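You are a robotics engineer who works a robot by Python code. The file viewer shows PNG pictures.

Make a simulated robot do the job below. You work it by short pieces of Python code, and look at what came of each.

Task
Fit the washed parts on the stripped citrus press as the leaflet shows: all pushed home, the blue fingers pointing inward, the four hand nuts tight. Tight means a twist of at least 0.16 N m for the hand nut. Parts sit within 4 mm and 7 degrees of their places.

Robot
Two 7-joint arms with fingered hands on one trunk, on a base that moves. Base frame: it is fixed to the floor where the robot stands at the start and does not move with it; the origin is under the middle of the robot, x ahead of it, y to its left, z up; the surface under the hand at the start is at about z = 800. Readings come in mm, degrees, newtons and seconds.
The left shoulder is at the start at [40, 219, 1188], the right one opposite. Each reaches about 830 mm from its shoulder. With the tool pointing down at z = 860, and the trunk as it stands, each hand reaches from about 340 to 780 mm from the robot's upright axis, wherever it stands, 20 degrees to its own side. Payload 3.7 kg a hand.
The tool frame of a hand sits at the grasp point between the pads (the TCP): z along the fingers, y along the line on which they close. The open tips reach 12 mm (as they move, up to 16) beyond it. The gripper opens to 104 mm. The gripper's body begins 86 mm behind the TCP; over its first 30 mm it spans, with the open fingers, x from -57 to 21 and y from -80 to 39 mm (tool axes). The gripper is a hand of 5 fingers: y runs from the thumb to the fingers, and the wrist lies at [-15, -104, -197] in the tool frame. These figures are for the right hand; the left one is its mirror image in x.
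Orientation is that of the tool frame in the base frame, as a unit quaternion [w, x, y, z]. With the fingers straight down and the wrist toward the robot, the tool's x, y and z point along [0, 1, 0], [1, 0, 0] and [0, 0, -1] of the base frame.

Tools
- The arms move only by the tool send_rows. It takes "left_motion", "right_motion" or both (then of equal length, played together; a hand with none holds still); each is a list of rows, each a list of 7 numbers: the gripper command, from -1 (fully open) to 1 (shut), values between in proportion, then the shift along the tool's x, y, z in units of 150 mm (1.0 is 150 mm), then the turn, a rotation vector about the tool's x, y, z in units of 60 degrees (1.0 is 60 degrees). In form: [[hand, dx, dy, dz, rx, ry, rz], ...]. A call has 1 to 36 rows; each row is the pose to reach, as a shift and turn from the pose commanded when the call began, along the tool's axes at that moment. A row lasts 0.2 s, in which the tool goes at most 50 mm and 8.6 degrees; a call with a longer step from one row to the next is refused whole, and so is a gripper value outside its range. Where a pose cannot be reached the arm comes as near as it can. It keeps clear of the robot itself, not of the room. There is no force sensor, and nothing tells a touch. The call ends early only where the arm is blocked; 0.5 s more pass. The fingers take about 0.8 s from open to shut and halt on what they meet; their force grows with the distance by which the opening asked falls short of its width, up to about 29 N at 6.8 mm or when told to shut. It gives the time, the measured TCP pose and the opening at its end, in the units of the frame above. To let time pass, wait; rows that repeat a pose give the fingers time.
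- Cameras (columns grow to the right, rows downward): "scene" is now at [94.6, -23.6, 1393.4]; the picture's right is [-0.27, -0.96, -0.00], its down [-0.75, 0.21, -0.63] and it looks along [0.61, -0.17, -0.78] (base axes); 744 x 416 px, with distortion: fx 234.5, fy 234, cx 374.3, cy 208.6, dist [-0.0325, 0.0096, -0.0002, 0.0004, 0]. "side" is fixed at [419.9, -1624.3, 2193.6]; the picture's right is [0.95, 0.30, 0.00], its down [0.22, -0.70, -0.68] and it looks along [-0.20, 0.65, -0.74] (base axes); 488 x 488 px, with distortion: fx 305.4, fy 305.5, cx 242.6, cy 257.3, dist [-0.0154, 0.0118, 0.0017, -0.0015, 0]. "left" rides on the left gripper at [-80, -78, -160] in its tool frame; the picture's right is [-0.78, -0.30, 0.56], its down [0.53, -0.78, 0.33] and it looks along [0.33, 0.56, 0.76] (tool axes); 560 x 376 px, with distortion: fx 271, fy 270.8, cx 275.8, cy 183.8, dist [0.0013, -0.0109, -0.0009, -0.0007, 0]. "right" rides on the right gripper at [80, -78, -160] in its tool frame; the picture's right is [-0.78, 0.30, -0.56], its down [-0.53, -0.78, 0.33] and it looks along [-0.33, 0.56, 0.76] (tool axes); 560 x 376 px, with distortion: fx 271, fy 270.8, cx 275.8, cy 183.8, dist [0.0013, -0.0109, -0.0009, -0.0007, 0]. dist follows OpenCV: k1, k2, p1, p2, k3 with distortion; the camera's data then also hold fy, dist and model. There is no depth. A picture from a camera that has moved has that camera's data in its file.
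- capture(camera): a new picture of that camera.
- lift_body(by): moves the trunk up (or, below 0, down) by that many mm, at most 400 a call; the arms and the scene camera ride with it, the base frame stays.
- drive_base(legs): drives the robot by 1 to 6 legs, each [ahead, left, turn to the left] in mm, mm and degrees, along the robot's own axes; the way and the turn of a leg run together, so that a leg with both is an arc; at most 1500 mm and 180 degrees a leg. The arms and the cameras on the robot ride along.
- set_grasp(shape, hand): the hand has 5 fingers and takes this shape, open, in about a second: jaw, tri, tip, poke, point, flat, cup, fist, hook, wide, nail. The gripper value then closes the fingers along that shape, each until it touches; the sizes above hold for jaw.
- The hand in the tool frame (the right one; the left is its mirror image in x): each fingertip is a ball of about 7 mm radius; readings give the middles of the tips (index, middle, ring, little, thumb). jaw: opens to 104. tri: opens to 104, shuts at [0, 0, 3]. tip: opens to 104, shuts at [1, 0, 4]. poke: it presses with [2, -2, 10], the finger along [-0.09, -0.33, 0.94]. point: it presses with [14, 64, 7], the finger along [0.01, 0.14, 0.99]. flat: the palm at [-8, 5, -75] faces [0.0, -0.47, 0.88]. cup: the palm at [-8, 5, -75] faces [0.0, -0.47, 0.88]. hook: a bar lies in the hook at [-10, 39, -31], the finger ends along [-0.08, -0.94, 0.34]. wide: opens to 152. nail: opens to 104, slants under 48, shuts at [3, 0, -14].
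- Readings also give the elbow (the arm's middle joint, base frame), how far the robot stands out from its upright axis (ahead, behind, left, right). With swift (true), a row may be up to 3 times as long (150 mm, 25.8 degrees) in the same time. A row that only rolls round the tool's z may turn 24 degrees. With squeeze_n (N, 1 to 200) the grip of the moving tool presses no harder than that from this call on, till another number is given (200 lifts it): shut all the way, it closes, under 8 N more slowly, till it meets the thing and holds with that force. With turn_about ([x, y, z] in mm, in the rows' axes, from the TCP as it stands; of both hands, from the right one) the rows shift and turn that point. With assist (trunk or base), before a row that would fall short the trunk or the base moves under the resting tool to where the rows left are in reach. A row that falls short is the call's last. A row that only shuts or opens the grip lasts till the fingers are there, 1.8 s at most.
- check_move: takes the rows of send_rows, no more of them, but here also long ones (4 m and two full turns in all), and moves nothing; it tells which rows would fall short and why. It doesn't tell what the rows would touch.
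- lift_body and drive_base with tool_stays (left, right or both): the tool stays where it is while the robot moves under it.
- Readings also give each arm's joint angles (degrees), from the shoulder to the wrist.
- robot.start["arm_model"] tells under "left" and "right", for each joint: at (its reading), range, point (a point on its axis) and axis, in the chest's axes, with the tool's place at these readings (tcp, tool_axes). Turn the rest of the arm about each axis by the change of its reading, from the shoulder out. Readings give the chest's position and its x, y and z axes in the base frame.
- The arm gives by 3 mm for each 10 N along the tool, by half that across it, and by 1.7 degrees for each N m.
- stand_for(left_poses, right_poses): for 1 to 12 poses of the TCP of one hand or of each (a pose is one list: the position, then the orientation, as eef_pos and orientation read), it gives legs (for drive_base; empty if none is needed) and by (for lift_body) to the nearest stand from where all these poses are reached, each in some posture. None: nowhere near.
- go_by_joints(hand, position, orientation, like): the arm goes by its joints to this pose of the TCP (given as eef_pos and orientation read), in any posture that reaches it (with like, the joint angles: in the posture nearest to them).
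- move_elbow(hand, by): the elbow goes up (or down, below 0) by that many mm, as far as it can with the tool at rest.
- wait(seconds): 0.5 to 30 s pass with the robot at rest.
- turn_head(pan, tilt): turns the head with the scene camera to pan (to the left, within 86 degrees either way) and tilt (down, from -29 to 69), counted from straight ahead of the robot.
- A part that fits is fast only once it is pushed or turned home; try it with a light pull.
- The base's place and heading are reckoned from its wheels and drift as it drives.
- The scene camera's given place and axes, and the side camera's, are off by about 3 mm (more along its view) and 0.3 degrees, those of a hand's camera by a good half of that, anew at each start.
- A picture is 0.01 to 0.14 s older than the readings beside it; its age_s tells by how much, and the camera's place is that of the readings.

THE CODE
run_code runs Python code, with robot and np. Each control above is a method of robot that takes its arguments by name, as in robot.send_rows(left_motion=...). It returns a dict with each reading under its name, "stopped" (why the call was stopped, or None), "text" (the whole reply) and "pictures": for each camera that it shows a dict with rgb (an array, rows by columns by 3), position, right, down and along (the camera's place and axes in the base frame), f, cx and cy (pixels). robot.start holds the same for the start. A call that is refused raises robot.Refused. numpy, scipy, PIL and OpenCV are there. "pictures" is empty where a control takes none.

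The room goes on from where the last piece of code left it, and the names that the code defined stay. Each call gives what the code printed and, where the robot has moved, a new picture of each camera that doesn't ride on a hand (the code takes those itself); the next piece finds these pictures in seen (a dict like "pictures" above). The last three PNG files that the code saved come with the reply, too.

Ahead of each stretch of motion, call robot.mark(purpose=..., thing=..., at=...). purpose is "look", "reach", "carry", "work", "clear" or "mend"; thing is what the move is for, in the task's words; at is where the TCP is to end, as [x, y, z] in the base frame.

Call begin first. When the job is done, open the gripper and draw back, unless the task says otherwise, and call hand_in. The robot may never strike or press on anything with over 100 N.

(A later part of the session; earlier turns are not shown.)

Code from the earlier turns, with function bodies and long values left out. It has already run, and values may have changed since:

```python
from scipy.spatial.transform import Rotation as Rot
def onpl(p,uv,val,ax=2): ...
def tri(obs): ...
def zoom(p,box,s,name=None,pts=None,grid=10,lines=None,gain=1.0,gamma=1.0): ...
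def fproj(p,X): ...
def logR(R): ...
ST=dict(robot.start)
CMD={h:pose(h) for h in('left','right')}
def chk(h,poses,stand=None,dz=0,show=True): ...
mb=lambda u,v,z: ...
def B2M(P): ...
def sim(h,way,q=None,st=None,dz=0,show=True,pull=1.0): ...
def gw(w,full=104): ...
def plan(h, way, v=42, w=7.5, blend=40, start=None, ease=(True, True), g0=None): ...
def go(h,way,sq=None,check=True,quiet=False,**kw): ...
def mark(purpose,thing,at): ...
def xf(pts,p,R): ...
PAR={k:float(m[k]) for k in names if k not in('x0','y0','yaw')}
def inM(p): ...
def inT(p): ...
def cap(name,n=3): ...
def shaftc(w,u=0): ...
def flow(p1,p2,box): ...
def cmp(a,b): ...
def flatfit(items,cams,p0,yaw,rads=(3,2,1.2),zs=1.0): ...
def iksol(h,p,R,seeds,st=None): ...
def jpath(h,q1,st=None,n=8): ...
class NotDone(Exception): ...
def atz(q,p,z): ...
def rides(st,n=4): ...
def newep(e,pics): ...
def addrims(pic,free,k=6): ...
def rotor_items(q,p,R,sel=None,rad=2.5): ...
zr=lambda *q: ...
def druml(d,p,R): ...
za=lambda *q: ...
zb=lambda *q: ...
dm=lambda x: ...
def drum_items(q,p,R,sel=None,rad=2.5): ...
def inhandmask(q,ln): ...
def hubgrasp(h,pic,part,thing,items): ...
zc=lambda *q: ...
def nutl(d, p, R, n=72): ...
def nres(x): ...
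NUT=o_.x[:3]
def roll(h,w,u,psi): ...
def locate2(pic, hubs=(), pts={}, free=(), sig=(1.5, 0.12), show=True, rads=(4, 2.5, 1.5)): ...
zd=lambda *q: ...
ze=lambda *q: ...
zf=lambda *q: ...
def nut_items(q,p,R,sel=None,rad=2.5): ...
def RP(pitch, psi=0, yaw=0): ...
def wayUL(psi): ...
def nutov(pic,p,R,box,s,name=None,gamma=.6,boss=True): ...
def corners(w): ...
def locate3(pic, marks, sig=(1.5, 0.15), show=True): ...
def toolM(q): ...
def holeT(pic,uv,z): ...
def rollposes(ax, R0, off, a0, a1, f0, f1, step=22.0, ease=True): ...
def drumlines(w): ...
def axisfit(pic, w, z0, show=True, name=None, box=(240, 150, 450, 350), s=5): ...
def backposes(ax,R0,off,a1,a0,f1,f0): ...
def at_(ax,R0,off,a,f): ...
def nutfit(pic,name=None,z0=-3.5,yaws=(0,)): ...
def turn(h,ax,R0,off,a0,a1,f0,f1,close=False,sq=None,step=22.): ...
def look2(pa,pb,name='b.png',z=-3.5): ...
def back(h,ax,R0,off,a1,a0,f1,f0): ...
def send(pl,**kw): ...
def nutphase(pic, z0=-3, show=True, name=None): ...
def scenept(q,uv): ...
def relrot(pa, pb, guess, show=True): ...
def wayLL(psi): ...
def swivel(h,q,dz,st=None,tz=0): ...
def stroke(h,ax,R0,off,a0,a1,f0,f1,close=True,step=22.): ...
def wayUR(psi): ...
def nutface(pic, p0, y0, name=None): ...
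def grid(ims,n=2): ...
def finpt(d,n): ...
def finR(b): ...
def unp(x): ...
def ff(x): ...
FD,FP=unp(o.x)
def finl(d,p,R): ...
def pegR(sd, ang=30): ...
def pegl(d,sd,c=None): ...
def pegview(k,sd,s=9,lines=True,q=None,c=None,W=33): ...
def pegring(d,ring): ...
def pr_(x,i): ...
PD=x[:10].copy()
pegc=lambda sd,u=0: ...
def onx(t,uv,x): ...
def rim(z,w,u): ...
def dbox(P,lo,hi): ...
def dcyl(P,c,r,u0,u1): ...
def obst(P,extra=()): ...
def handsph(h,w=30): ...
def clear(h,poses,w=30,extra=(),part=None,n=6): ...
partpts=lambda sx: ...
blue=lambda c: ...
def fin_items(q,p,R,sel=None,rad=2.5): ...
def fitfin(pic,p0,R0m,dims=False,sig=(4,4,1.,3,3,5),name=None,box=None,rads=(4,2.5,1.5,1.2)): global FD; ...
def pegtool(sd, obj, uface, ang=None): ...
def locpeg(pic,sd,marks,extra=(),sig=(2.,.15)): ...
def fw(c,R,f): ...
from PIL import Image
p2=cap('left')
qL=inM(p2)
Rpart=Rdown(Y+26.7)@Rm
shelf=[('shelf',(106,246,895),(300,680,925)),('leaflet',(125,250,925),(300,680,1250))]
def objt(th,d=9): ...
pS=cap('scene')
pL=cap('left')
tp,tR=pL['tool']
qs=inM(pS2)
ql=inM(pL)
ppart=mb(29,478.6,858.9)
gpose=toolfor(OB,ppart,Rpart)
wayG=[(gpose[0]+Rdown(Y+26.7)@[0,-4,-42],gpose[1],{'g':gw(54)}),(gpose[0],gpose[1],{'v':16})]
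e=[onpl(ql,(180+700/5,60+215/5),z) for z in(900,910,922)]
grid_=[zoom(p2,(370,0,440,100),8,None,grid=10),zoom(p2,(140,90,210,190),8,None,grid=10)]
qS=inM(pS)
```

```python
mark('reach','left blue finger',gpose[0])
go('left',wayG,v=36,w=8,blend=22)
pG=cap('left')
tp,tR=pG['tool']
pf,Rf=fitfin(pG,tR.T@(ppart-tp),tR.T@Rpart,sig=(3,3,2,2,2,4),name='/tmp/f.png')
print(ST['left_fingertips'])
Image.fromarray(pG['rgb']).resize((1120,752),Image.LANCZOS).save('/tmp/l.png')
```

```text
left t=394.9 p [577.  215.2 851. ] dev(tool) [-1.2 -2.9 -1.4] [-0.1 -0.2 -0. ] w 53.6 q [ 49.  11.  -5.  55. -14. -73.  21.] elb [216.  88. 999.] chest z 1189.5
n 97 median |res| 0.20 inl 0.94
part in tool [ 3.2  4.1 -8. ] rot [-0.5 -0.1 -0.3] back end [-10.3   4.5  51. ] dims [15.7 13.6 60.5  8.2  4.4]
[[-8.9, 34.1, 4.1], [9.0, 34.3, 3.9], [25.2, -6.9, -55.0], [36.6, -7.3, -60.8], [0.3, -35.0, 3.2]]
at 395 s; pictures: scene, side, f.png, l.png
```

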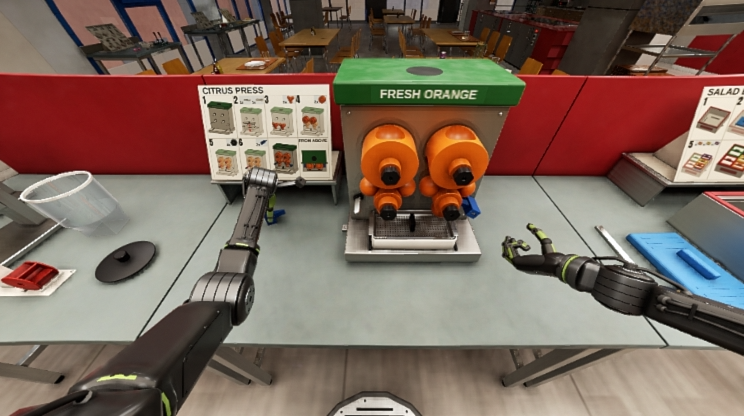

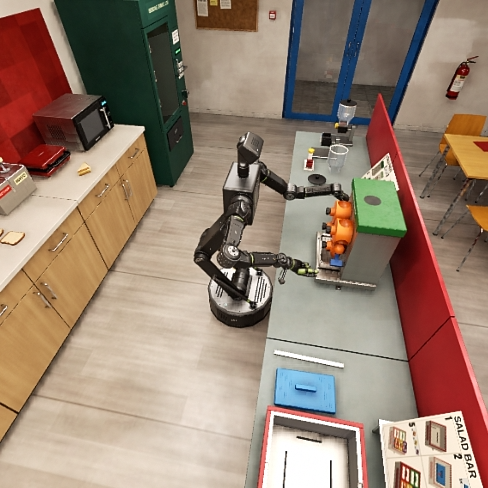

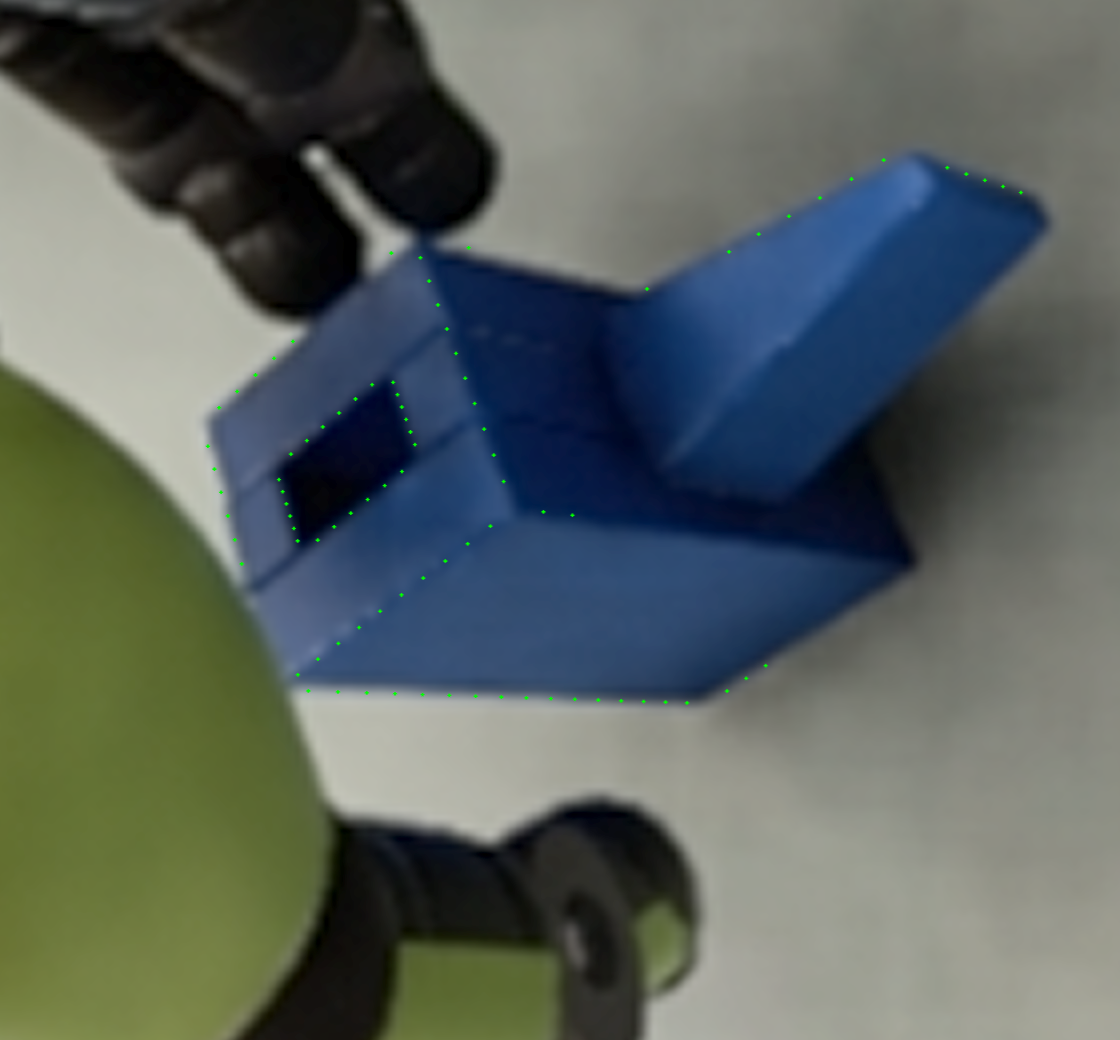

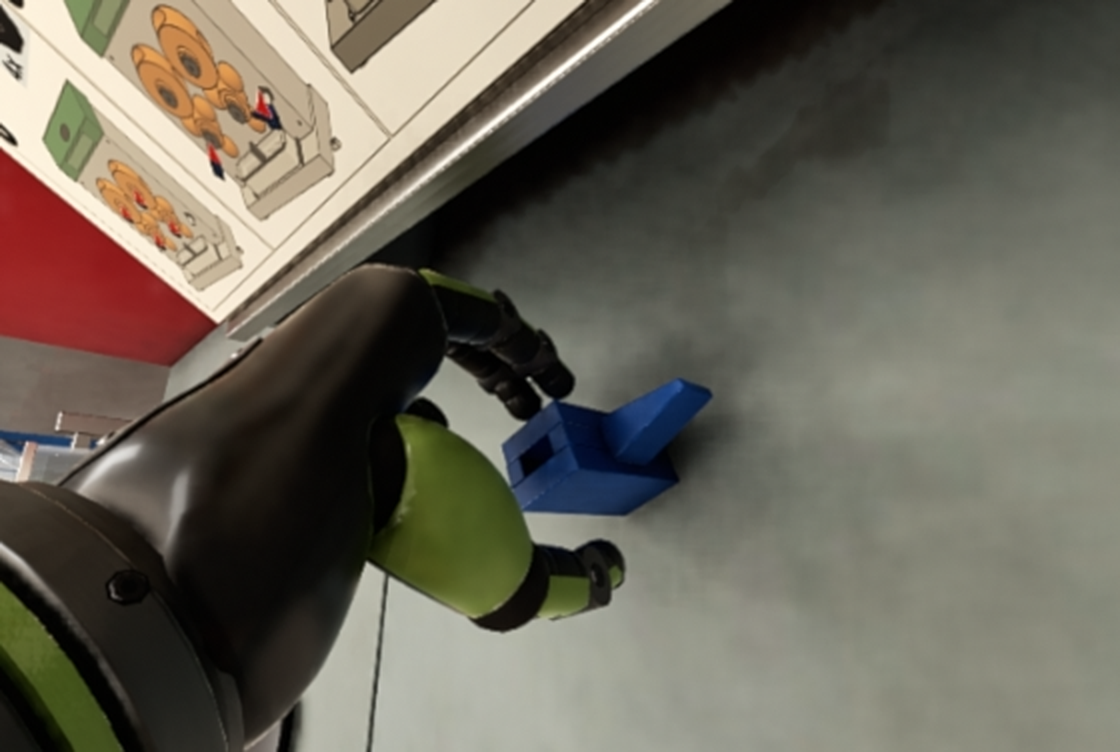

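```python
c,R=CMD['left'];d=np.array([0.4,4.4,1.0])
send({'left':([(c+R@d*.7,R),(c+R@d,R),(c+R@d,R),(c+R@d,R)],[gw(46),gw(38),gw(32),1.0])},squeeze_n=25)
print(ST['left_fingertips'])
pG2=cap('left')
pf2,Rf2=fitfin(pG2,pf-d,Rf,sig=(3,3,1,2,2,4),name='/tmp/f.png')
```

```text
left t=396.8 p [580.6 217.2 850.6] dev(tool) [-1.9 -3.2 -2.1] [-0.1 -0.2 -0. ] w 25.5 q [ 50.  11.  -5.  53. -14. -72.  21.] elb [ 222.   88. 1003.] chest z 1189.6
[[-8.8, 20.0, 3.2], [8.5, 20.1, 2.4], [24.8, -6.5, -64.7], [35.6, -6.8, -69.0], [1.0, -17.0, 2.4]]
n 72 median |res| 0.14 inl 0.94
part in tool [  1.8  -0.1 -10. ] rot [-0.3  0.5 -0.4] back end [-11.2   0.8  49.1] dims [15.7 13.6 60.5  8.2  4.4]
at 397 s; pictures: scene, side, f.png
```

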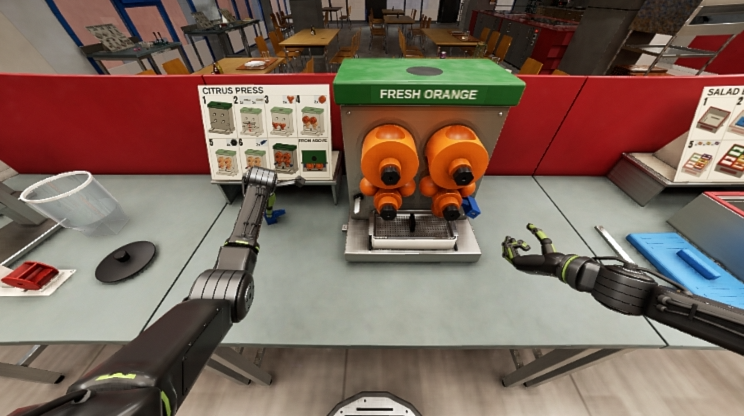

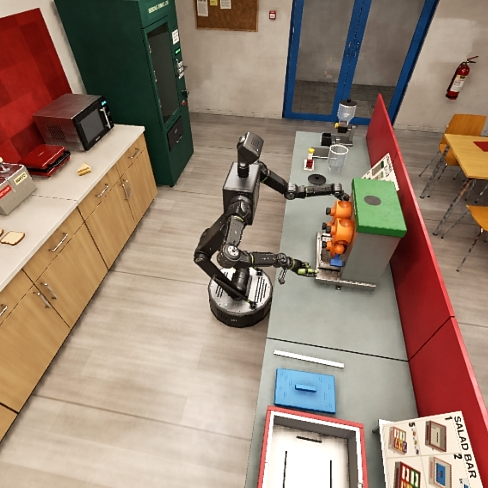

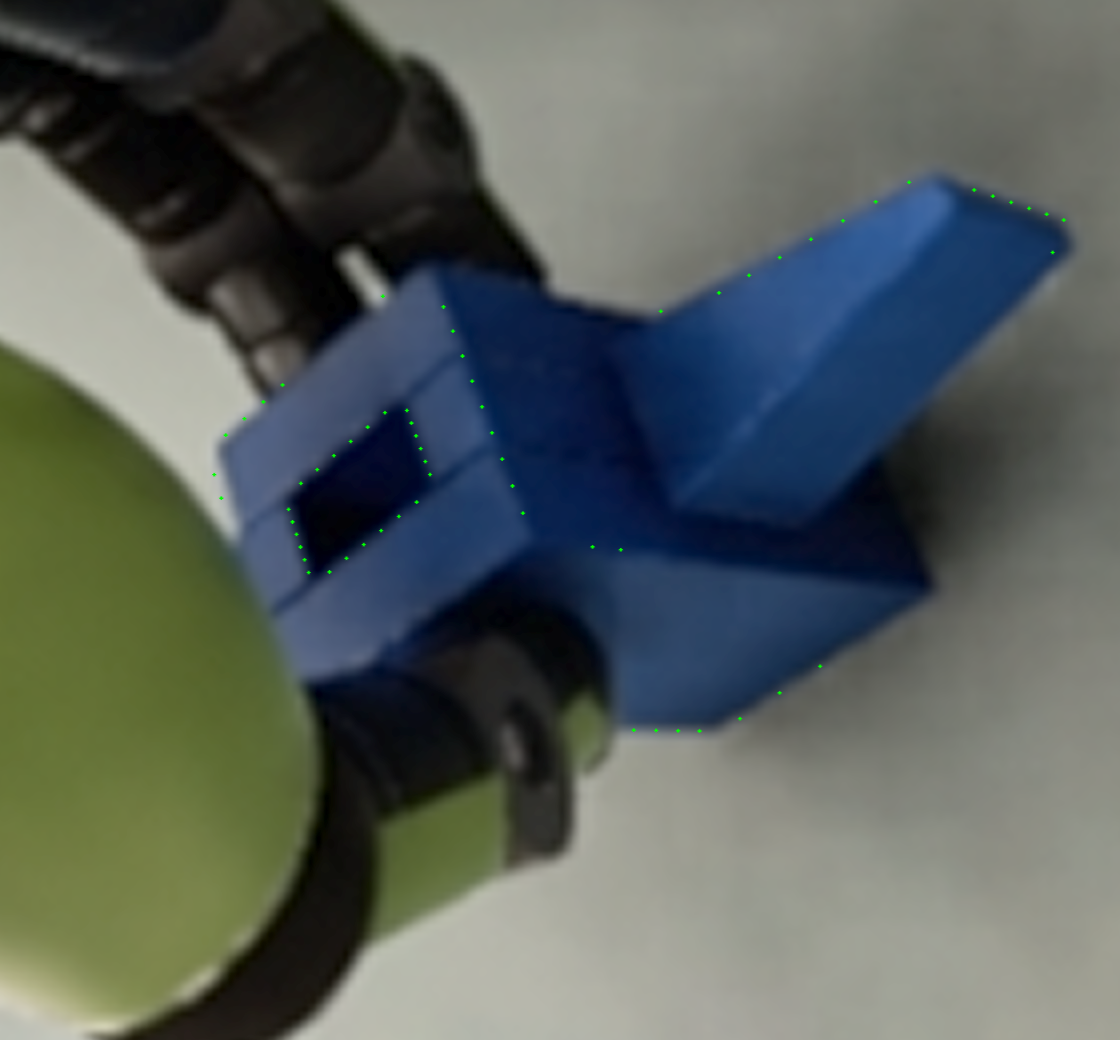

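```python
objF1=(pf2,Rf2)
pre=pegtool(+1,objF1,-182);pre=(pre[0]+mb(1.7,1.5,-1)-mb(0,0,0),pre[1])
c,R=CMD['left']
Rmid=R@Rot.from_rotvec(logR(R.T@pre[1])*0.55).as_matrix()
wayC=[(c+mb(-8,-3,32)-mb(0,0,0),R,{'v':22}),(mb(-125,330,950),Rmid),(mb(-180,215,958),pre[1]@Rot.from_rotvec(logR(pre[1].T@Rmid)*.15).as_matrix()),pre]
ps,gr=plan('left',wayC,v=40,w=8,blend=35);print(len(ps))
ppts=[objF1[0]+objF1[1]@np.array(x) for x in[(-15.7,-13.6,60.5),(-15.7,13.6,60.5),(15.7,13.6,60.5),(15.7,-13.6,60.5),(53,0,40),(53,0,20)]]
for x in ps: print(B2M(x[0]).round(0),'wrist',B2M(x[0]+x[1]@[15,-104,-197]).round(0),'cam',B2M(x[0]+x[1]@[-80,-78,-160]).round(0))
clear('left',ps[2:],27,extra=shelf,part=ppts,n=7)
sim('left',[w[:2] for w in wayC])
chk('left',ps)
```

```text
15
[ 30. 480. 859.] wrist [ -49.  407. 1054.] cam [ 12. 343. 997.]
[ 20. 473. 879.] wrist [ -65.  400. 1072.] cam [  -3.  336. 1017.]
[ -2. 452. 893.] wrist [-110.  379. 1075.] cam [ -41.  316. 1027.]
[-25. 429. 904.] wrist [-156.  357. 1070.] cam [ -81.  293. 1032.]
[-48. 406. 915.] wrist [-200.  334. 1062.] cam [-120.  271. 1035.]
[-71. 383. 925.] wrist [-241.  312. 1051.] cam [-159.  248. 1035.]
[-94. 360. 936.] wrist [-279.  289. 1039.] cam [-195.  225. 1034.]
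[-116.  337.  945.] wrist [-313.  266. 1023.] cam [-229.  202. 1030.]
[-133.  313.  951.] wrist [-338.  241. 1002.] cam [-256.  178. 1020.]
[-145.  287.  953.] wrist [-356.  216.  977.] cam [-276.  153. 1006.]
[-158.  262.  955.] wrist [-369.  190.  951.] cam [-294.  127.  990.]
[-170.  236.  956.] wrist [-379.  164.  925.] cam [-310.  101.  974.]
[-176.  202.  956.] wrist [-379.  130.  898.] cam [-317.   67.  955.]
[-173.  176.  953.] wrist [-372.  103.  883.] cam [-313.   41.  944.]
[-170.  163.  951.] wrist [-367.   90.  876.] cam [-310.   28.  939.]
    ('part', 'nutLL') 25 [-170.0, 163.0, 951.0]
    ('wrist', 'counter') 27 [-170.0, 163.0, 951.0]
    ('part', 'counter') 42 [-2.0, 452.0, 893.0]
    ('part', 'tray') 50 [-170.0, 163.0, 951.0]
    ('thumb', 'tray') 54 [-170.0, 163.0, 951.0]
    ('pip-9', 'shelf') 57 [-2.0, 452.0, 893.0]
    ('part', 'rotLL') 59 [-170.0, 163.0, 951.0]
   [574. 217. 881.] [ 50.  11.  -5.  58. -13. -78.  19.] elb [ 222.   89. 1006.] err 0.0 maxstep 3
   [443.  53. 950.] [  1.   3. -17. 123. -49. -61.  54.] elb [  3.  14. 873.] err 0.0 maxstep 14
   [401. -68. 958.] [  -7.    1.  -39.  106. -112.  -64.  117.] elb [-42. -11. 873.] err 0.0 maxstep 13
   [ 417. -118.  951.] [   1.   -3.  -45.   91. -118.  -74.  125.] elb [ -0. -31. 874.] err 0.0 maxstep 5
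every row is in reach
at 397 s; pictures: scene, side
```

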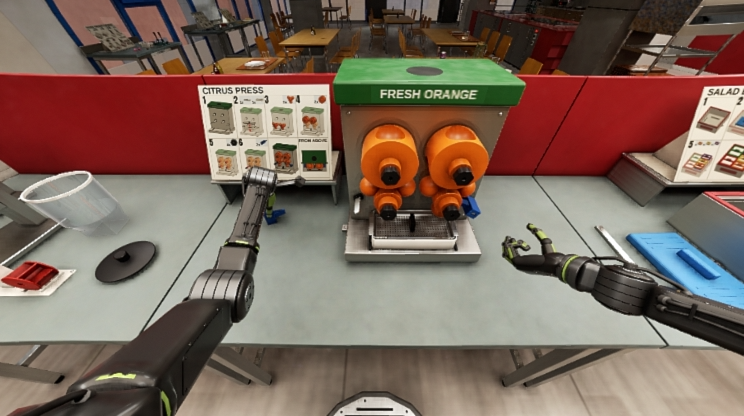

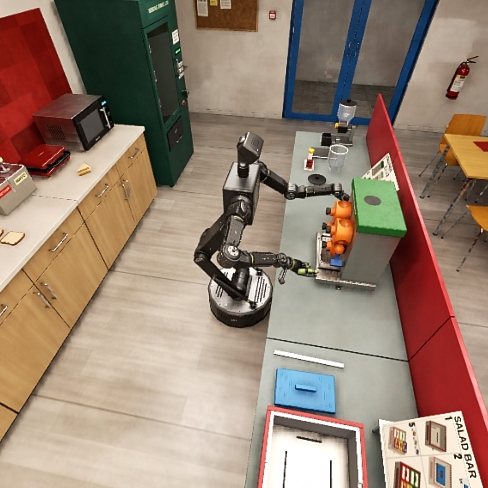

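```python
mark('carry','left blue finger',pegtool(+1,objF1,-72)[0])
send({'left':(ps,gr)})
pP=cap('left')
Image.fromarray(pP['rgb']).resize((1120,752),Image.LANCZOS).save('/tmp/l.png')
pf3,Rf3=fitfin(pP,pf2,Rf2,sig=(4,4,.5,3,3,5),name='/tmp/f.png',box=(235,170,385,290))
```

```text
left t=400.4 p [ 413.3 -122.1  951.1] dev(tool) [-2.4 -1.5 -4.8] [-0.5 -0.1 -0.1] w 24.8 q [   6.    2.  -54.   91. -110.  -82.  121.] elb [ 28.  -6. 878.] chest z 1190.1
n 85 median |res| 0.12 inl 0.91
part in tool [  1.6  -0.5 -10.5] rot [-0.5 -1.1  1.9] back end [-12.6   0.5  48.4] dims [15.7 13.6 60.5  8.2  4.4]
at 400 s; pictures: scene, side, l.png, f.png
```

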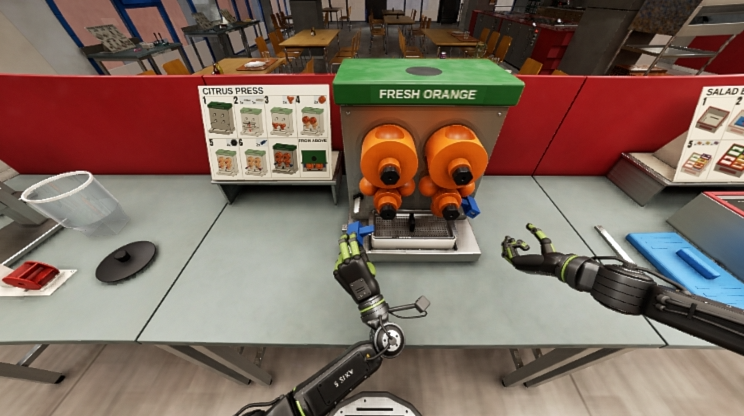

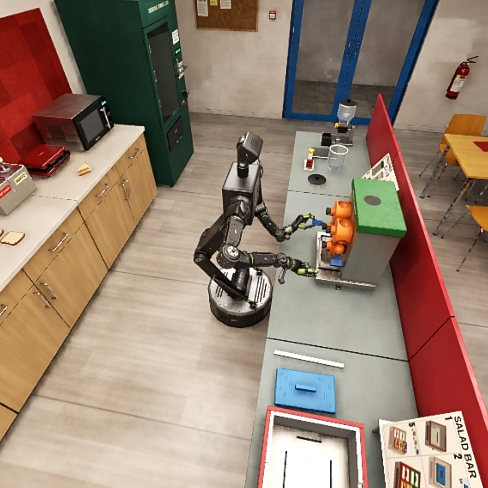

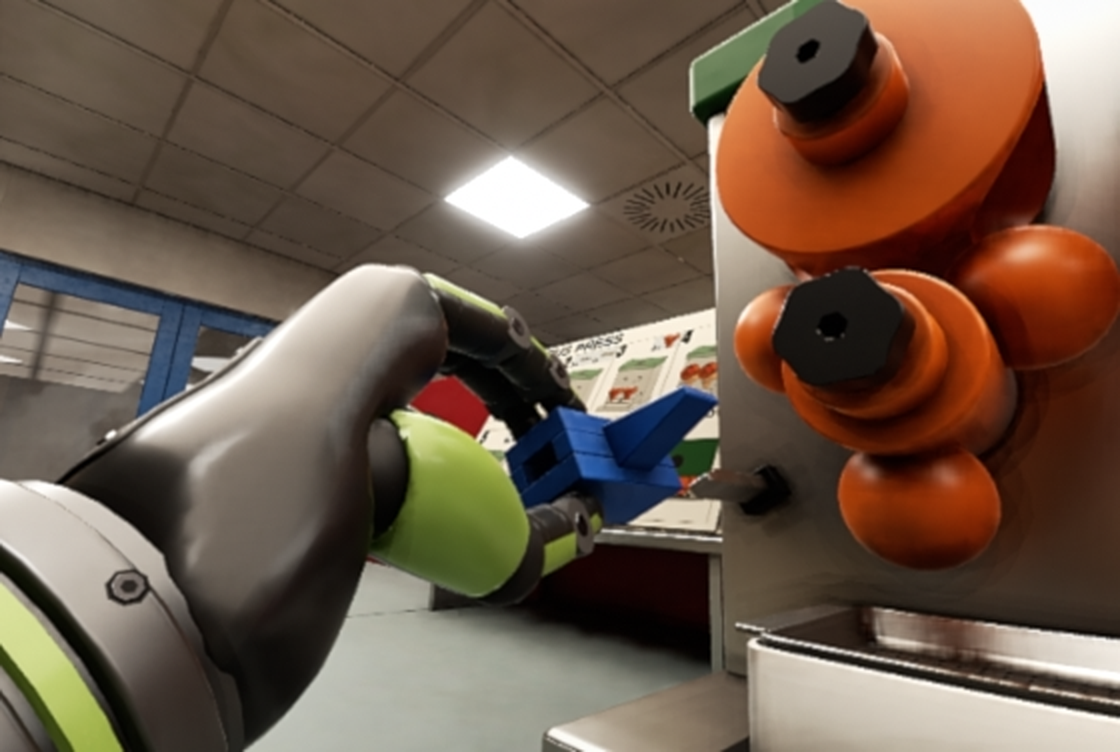

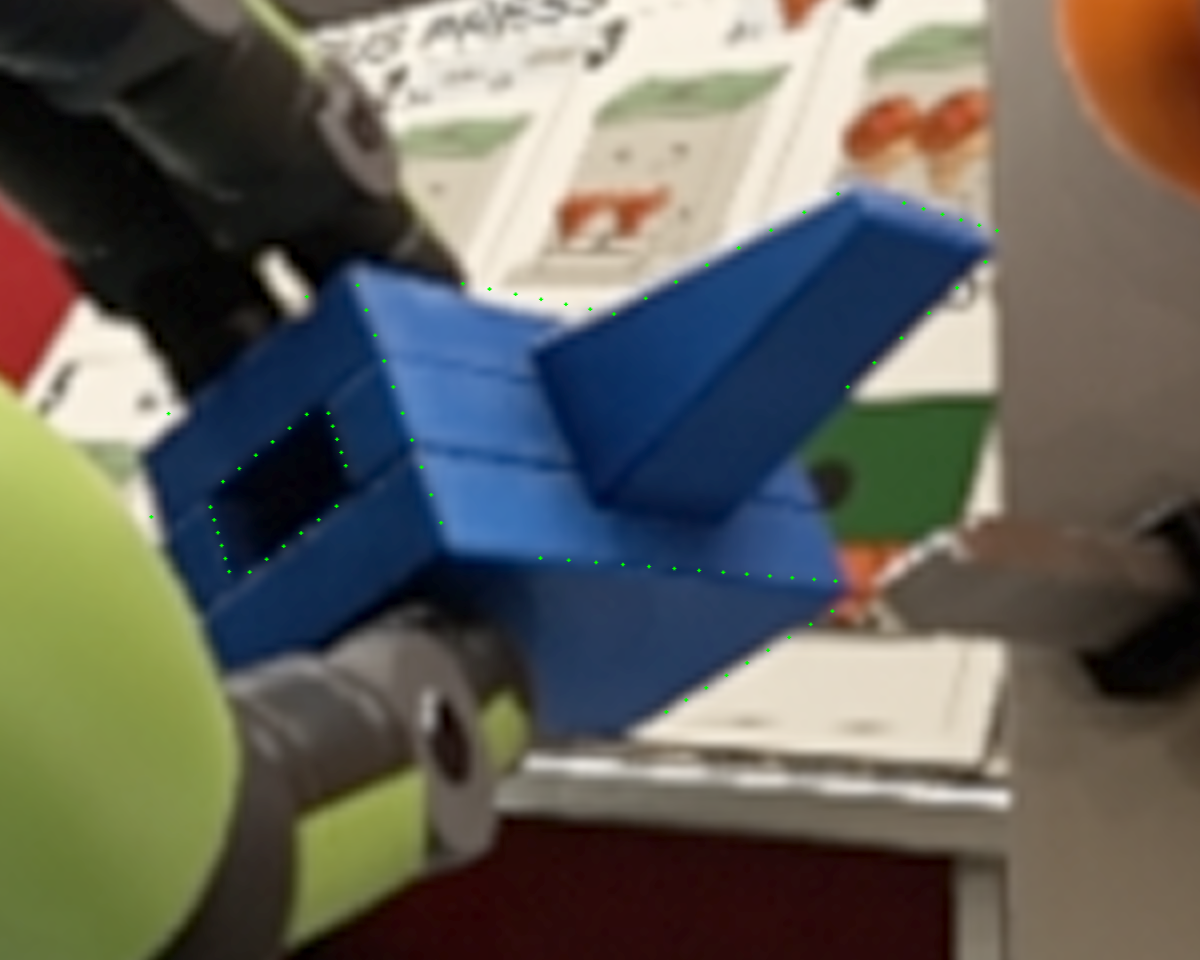

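```python
qP=inM(pP)
a=zoom(qP,(335,222,405,268),16,None,grid=5,gamma=.6)
b=zoom(qP,(335,222,405,268),16,None,grid=0,gamma=.6,lines=pegl(PD,+1))
Image.fromarray(np.vstack([a,b])).save('/tmp/a.png')
zoom(inT(pP),(245,185,365,270),12,'/tmp/b.png',grid=5,gamma=.7)
print({w:shaftc(w) for w in('UL','LL')})
```

```text
{'UL': array([   0. ,   78. , 1111.2]), 'LL': array([  0. ,  78. , 998.8])}
at 400 s; pictures: a.png, b.png
```

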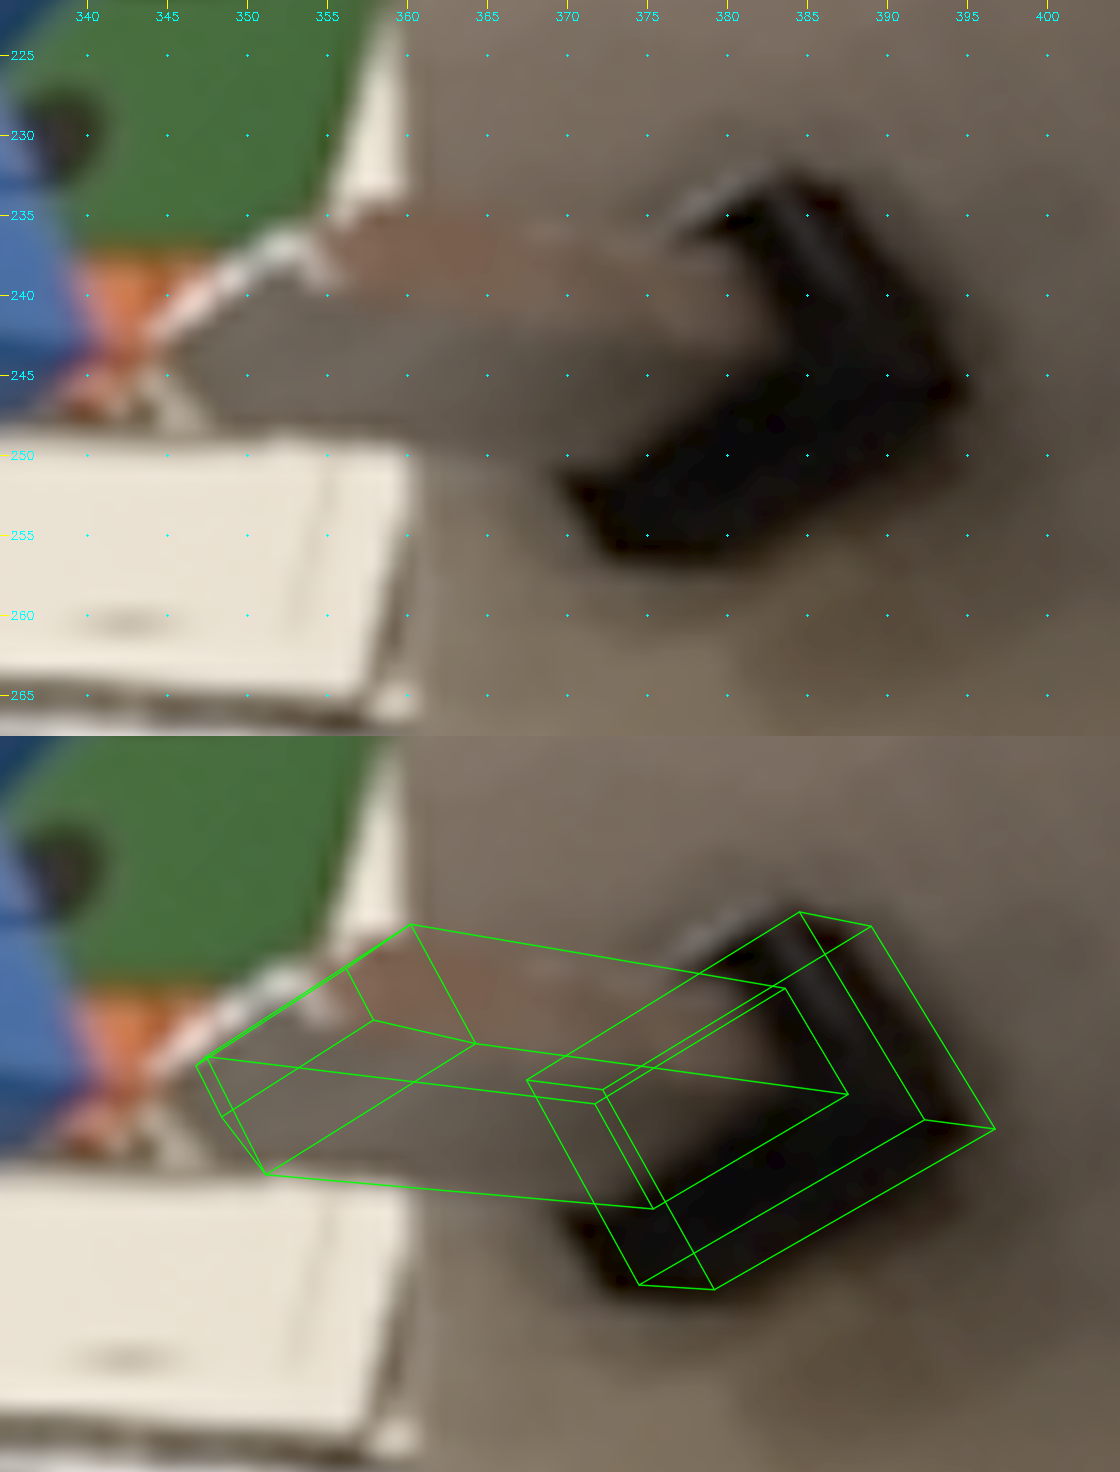

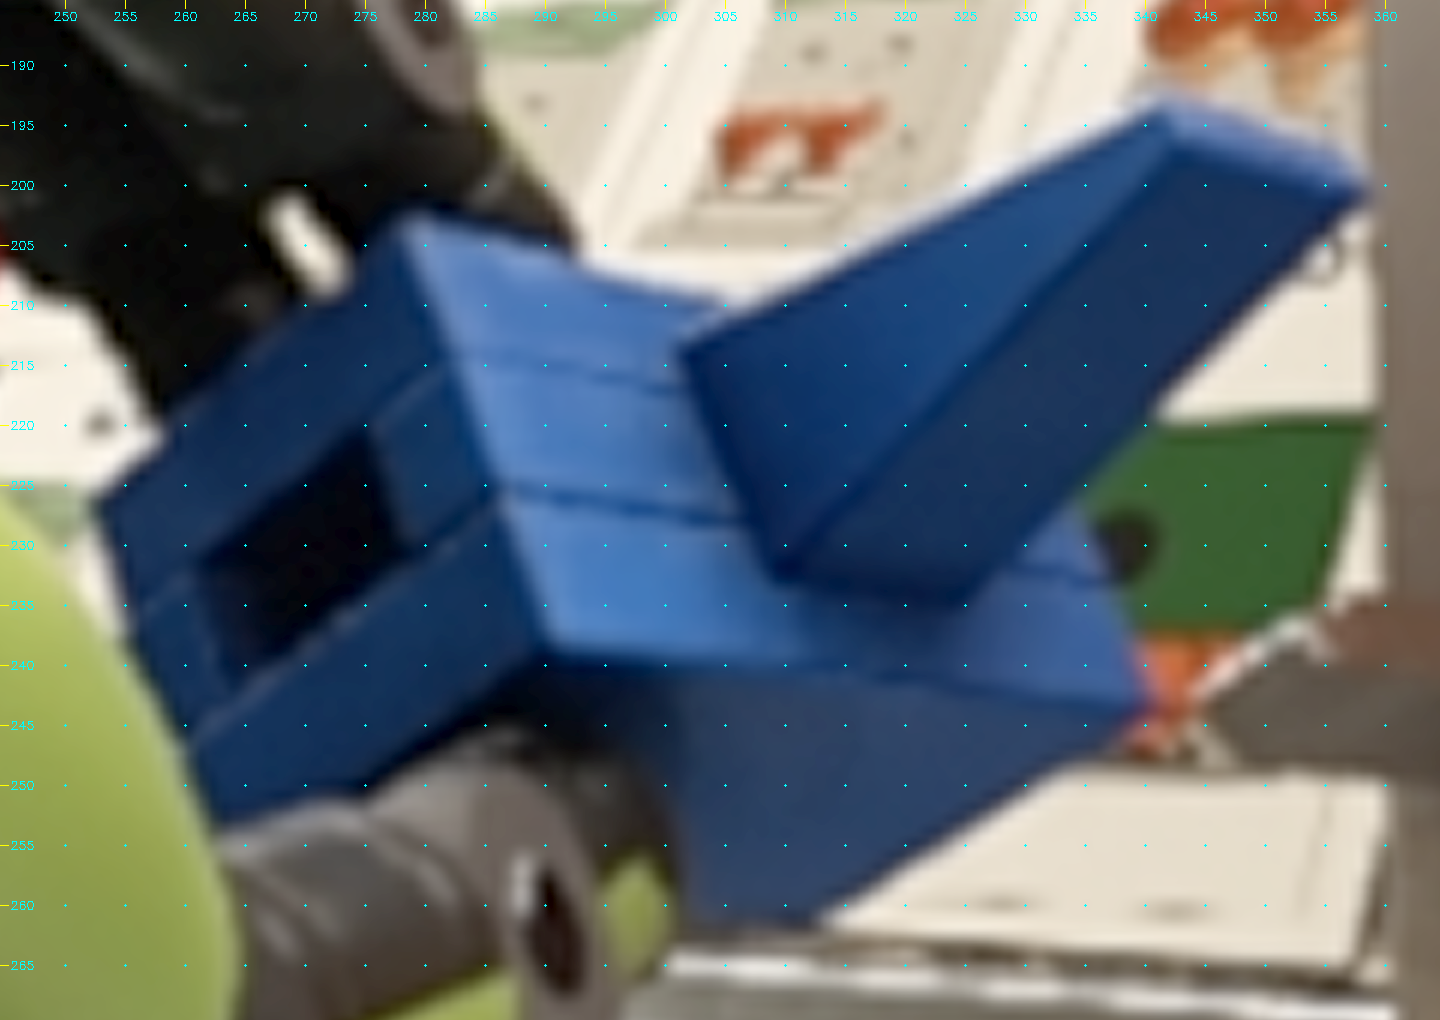

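```python
print(PAR); print(NUT)
def hole(w,u=-126,r=5): 
    t=np.linspace(0,2*np.pi,30);return shaftc(w,u)+r*np.c_[0*t,np.cos(t),np.sin(t)]
a=zoom(qP,(385,130,455,200),9,None,grid=10,gamma=.45,lines=[hole('LL')])
b=zoom(qP,(372,0,442,70),9,None,grid=10,gamma=.45,lines=[hole('UL')])
c_=zoom(qP,(255,306,325,376),9,None,grid=10,gamma=.8,lines=[np.array([(0,198,847),(-133,198,847),(-133,150,847)])])
d_=zoom(qP,(340,290,410,360),9,None,grid=10,gamma=.8)
Image.fromarray(np.vstack([np.hstack([a,b]),np.hstack([c_,d_])])).save('/tmp/a.png')
```

```text
{'s': 78.03778558393793, 'zl': 998.7910746621883, 'zu': 1111.171609150912, 'Lt': 119.5734953500112, 'ct': 3.857527134198985, 'bu': 133.4151720045198, 'bw': 197.8149059653443, 'bz': 846.7761301913879, 'ru': 125.03333870876845, 'rw': 125.15421512501023, 'rz': 852.2880333172263, 'sw': 172.0429444100255, 'sz': 874.0048403490496, 'pw': 161.5763168253246, 'pz': 950.4529178092233, 'pl': 69.9757204277545, 'cr': 22.14586552248999, 'sz2': 1198.3782312694548, 'nz': 820.5778095322993, 'rtz': 898.3767699204965, 'tr': 16.633060638429818, 'fz': 857.212542900821, 'nutAu': -105.52802261593922, 'nutAv': 283.23188800679935, 'nutBu': -201.75212319016208, 'nutBv': 45.91455202064662, 'nutCu': -61.351844763886135, 'nutCv': -288.9937182981182, 'nutDu': -267.29529130605584, 'nutDv': -462.66508020224427, 'rot1u': -226.52919366891015, 'rot1v': -79.59873244415422, 'rot2u': 157.1147009013966, 'rot2v': -397.8012379668351, 'drum2u': -125.47069359306661, 'drum2v': -440.7902536470547, 'fin1u': 34.024749178159354, 'fin1v': 477.0310973700491, 'fin2u': -227.01574056914114, 'fin2v': -228.17762388080922, 'drum1u': -249.80433542366737, 'drum1v': 234.47142052028124, 'rot1a': 12.235810312985917, 'drum1a': 43.27763142314376, 'drum2a': 50.49999999999997, 'rot2a': 34.999999999999986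, 'x0': 600.1068332256132, 'y0': -258.00147677925725, 'a0': 7.026265494834655, 'x1': 602.6798625269535, 'y1': -259.764502805619, 'a1': 6.697344785487508, 'scene0': -0.8586664766863507, 'scene1': 2.8260480525258016, 'scene2': -3.9067797762565757, 'scene3': 0.09886791797061749, 'scene4': -0.08030140077863204, 'scene5': -0.2330836405481849, 'side0': 0.18844971647706177, 'side1': 0.08557306740069753, 'side2': 0.9849703694065445, 'side3': -0.03401512886086337, 'side4': 0.008393480559763434, 'side5': -0.11306028350904543, 'left0': 1.0039611168581994, 'left1': 1.0073778201894177, 'left2': -1.3507614433838784, 'left3': 0.05739499555394952, 'left4': -0.054066749077008716, 'left5': -0.1870809007928778, 'right0': 0.036423487219289195, 'right1': 3.552134570136637, 'right2': 2.50819914384387, 'right3': 0.029278822670340356, 'right4': 0.010363561051413037, 'right5': 0.015085949600909178, 'rho': 13.156530670843344, 'hw': 2.081671344436133, 'Ls': 87.89366690830833, 'Le': 101.54244844698535, 'sc': 0.42050283882857026, 'dl': 1.195527887955003, 'x2': 604.7354279117128, 'y2': -260.79213907243246, 'a2': 6.592211725444006}
[19.7  1.3 13.1]
at 400 s; pictures: a.png
```

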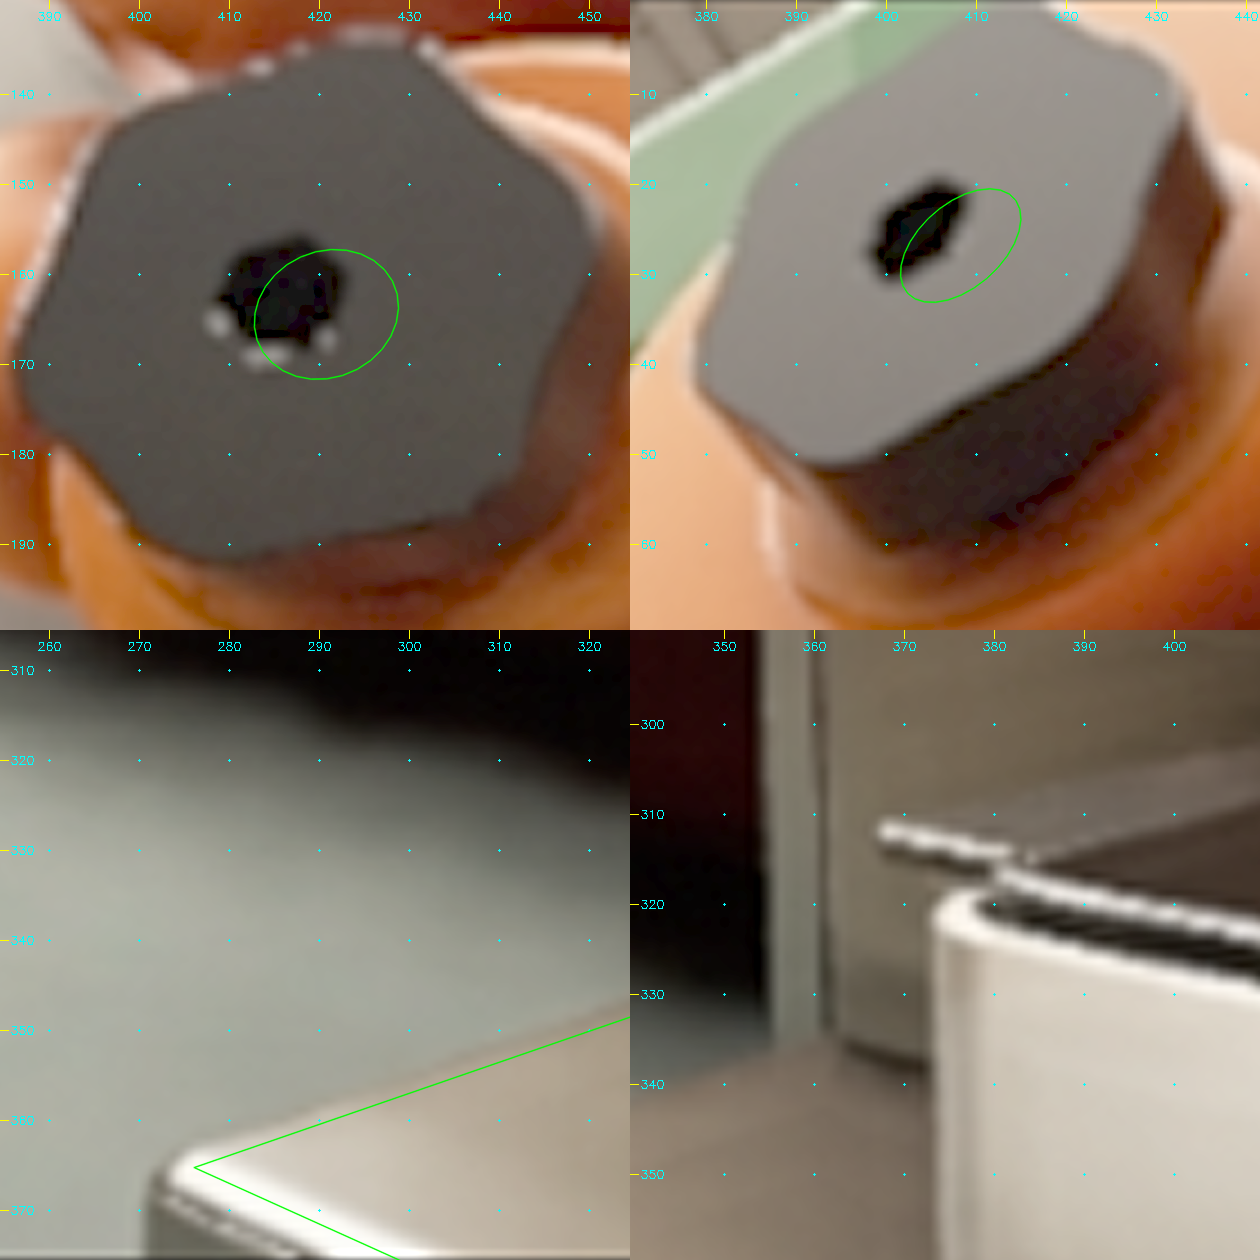

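```python
zz=lambda X,Y_:(335+X/16-.5,222+Y_/16-.5)
mk=[('A',)+zz(737,243),('A',)+zz(797,353),('A',)+zz(612,478),('E',)+zz(770,168),('E',)+zz(605,555),('B',)+zz(364,198),('B',)+zz(215,436),('C',)+zz(300,240),('C',)+zz(326,284),('C',)+zz(150,335),('C',)+zz(178,382)]
ex=[(shaftc('LL',-126),(415.6,162.8),.8),(shaftc('UL',-126),(403.8,25.6),1.0),((-133.4,197.8,846.8),(272.0,364.9),1.0)]
q1,tip1,Rp1=locpeg(pP,+1,mk,extra=ex,sig=(3.,.2))
q2,tip2,Rp2=locpeg(pP,+1,mk,sig=(3.,.2))
# held finger by hand-marked corners
z12=lambda X,Y_:np.array([245+X/12-.5,185+Y_/12-.5])
cm={'TFm':None}
t=inT(pP)
names=['TFp','TFm','TBp','TBm','BFp','BFm','BBp','BBm','tipTp','tipTm','tipBp','tipBm','rootTp','rootTm','rootBp','rootBm','SFp','SFm','SBp','SBm']
for n in names: 
    u=fproj(t,xf(np.array([finpt(FD,n)]),pf3,Rf3))[0];print(n,((u+.5-[245,185])*12).round(0),end='; ')
Image.fromarray(np.vstack([zoom(q1,(335,222,405,268),16,None,grid=0,gamma=.6,lines=pegl(PD,+1))])).save('/tmp/a.png')
zoom(t,(245,185,365,270),12,'/tmp/b.png',grid=0,gamma=.7,lines=finl(FD,pf3,Rf3))
```

```text
left corr [3.44, 0.46, 0.51, 0.07, -0.05, 0.08] res px [[0.5, 0.5], [0.6, 0.3], [0.1, -0.3], [-0.7, 0.4], [-0.4, -0.4], [-0.1, -0.7], [0.2, 0.1], [-0.2, -0.6], [-0.1, -0.1], [-0.1, -0.4], [-0.3, -0.1], [0.5, 1.0], [0.2, 0.4], [0.2, 1.2]]
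tool M [-173.2  157.2  950.9] cmd [-170.1  163.4  950.8]
peg tip in tool [-18.6   3.7 100.3] peg axes vs tool [ -0.3 -12.4  -0.6]
left corr [2.57, -0.36, -0.31, -0.03, 0.05, 0.04] res px [[0.4, 0.6], [0.5, 0.4], [0.0, -0.3], [-0.8, 0.5], [-0.4, -0.4], [0.0, -0.5], [0.3, 0.3], [-0.0, -0.4], [0.0, 0.1], [0.0, -0.2], [-0.2, 0.0]]
tool M [-174.3  156.9  951.1] cmd [-170.1  163.4  950.8]
peg tip in tool [-18.3   3.8 101.5] peg axes vs tool [ -0.4 -12.3  -0.6]
TFp [557. 647.]; TFm [404. 211.]; TBp [192. 906.]; TBm [ 78. 487.]; BFp [1195.  696.]; BFm [1029.  337.]; BBp [850. 906.]; BBm [716. 558.]; tipTp [1207.  116.]; tipTm [1189.   83.]; tipBp [1402.  174.]; tipBm [1385.  143.]; rootTp [750. 550.]; rootTm [676. 361.]; rootBp [960. 574.]; rootBm [884. 397.]; SFp [412. 559.]; SFm [366. 421.]; SBp [230. 697.]; SBm [190. 562.];
at 400 s; pictures: a.png, b.png
```

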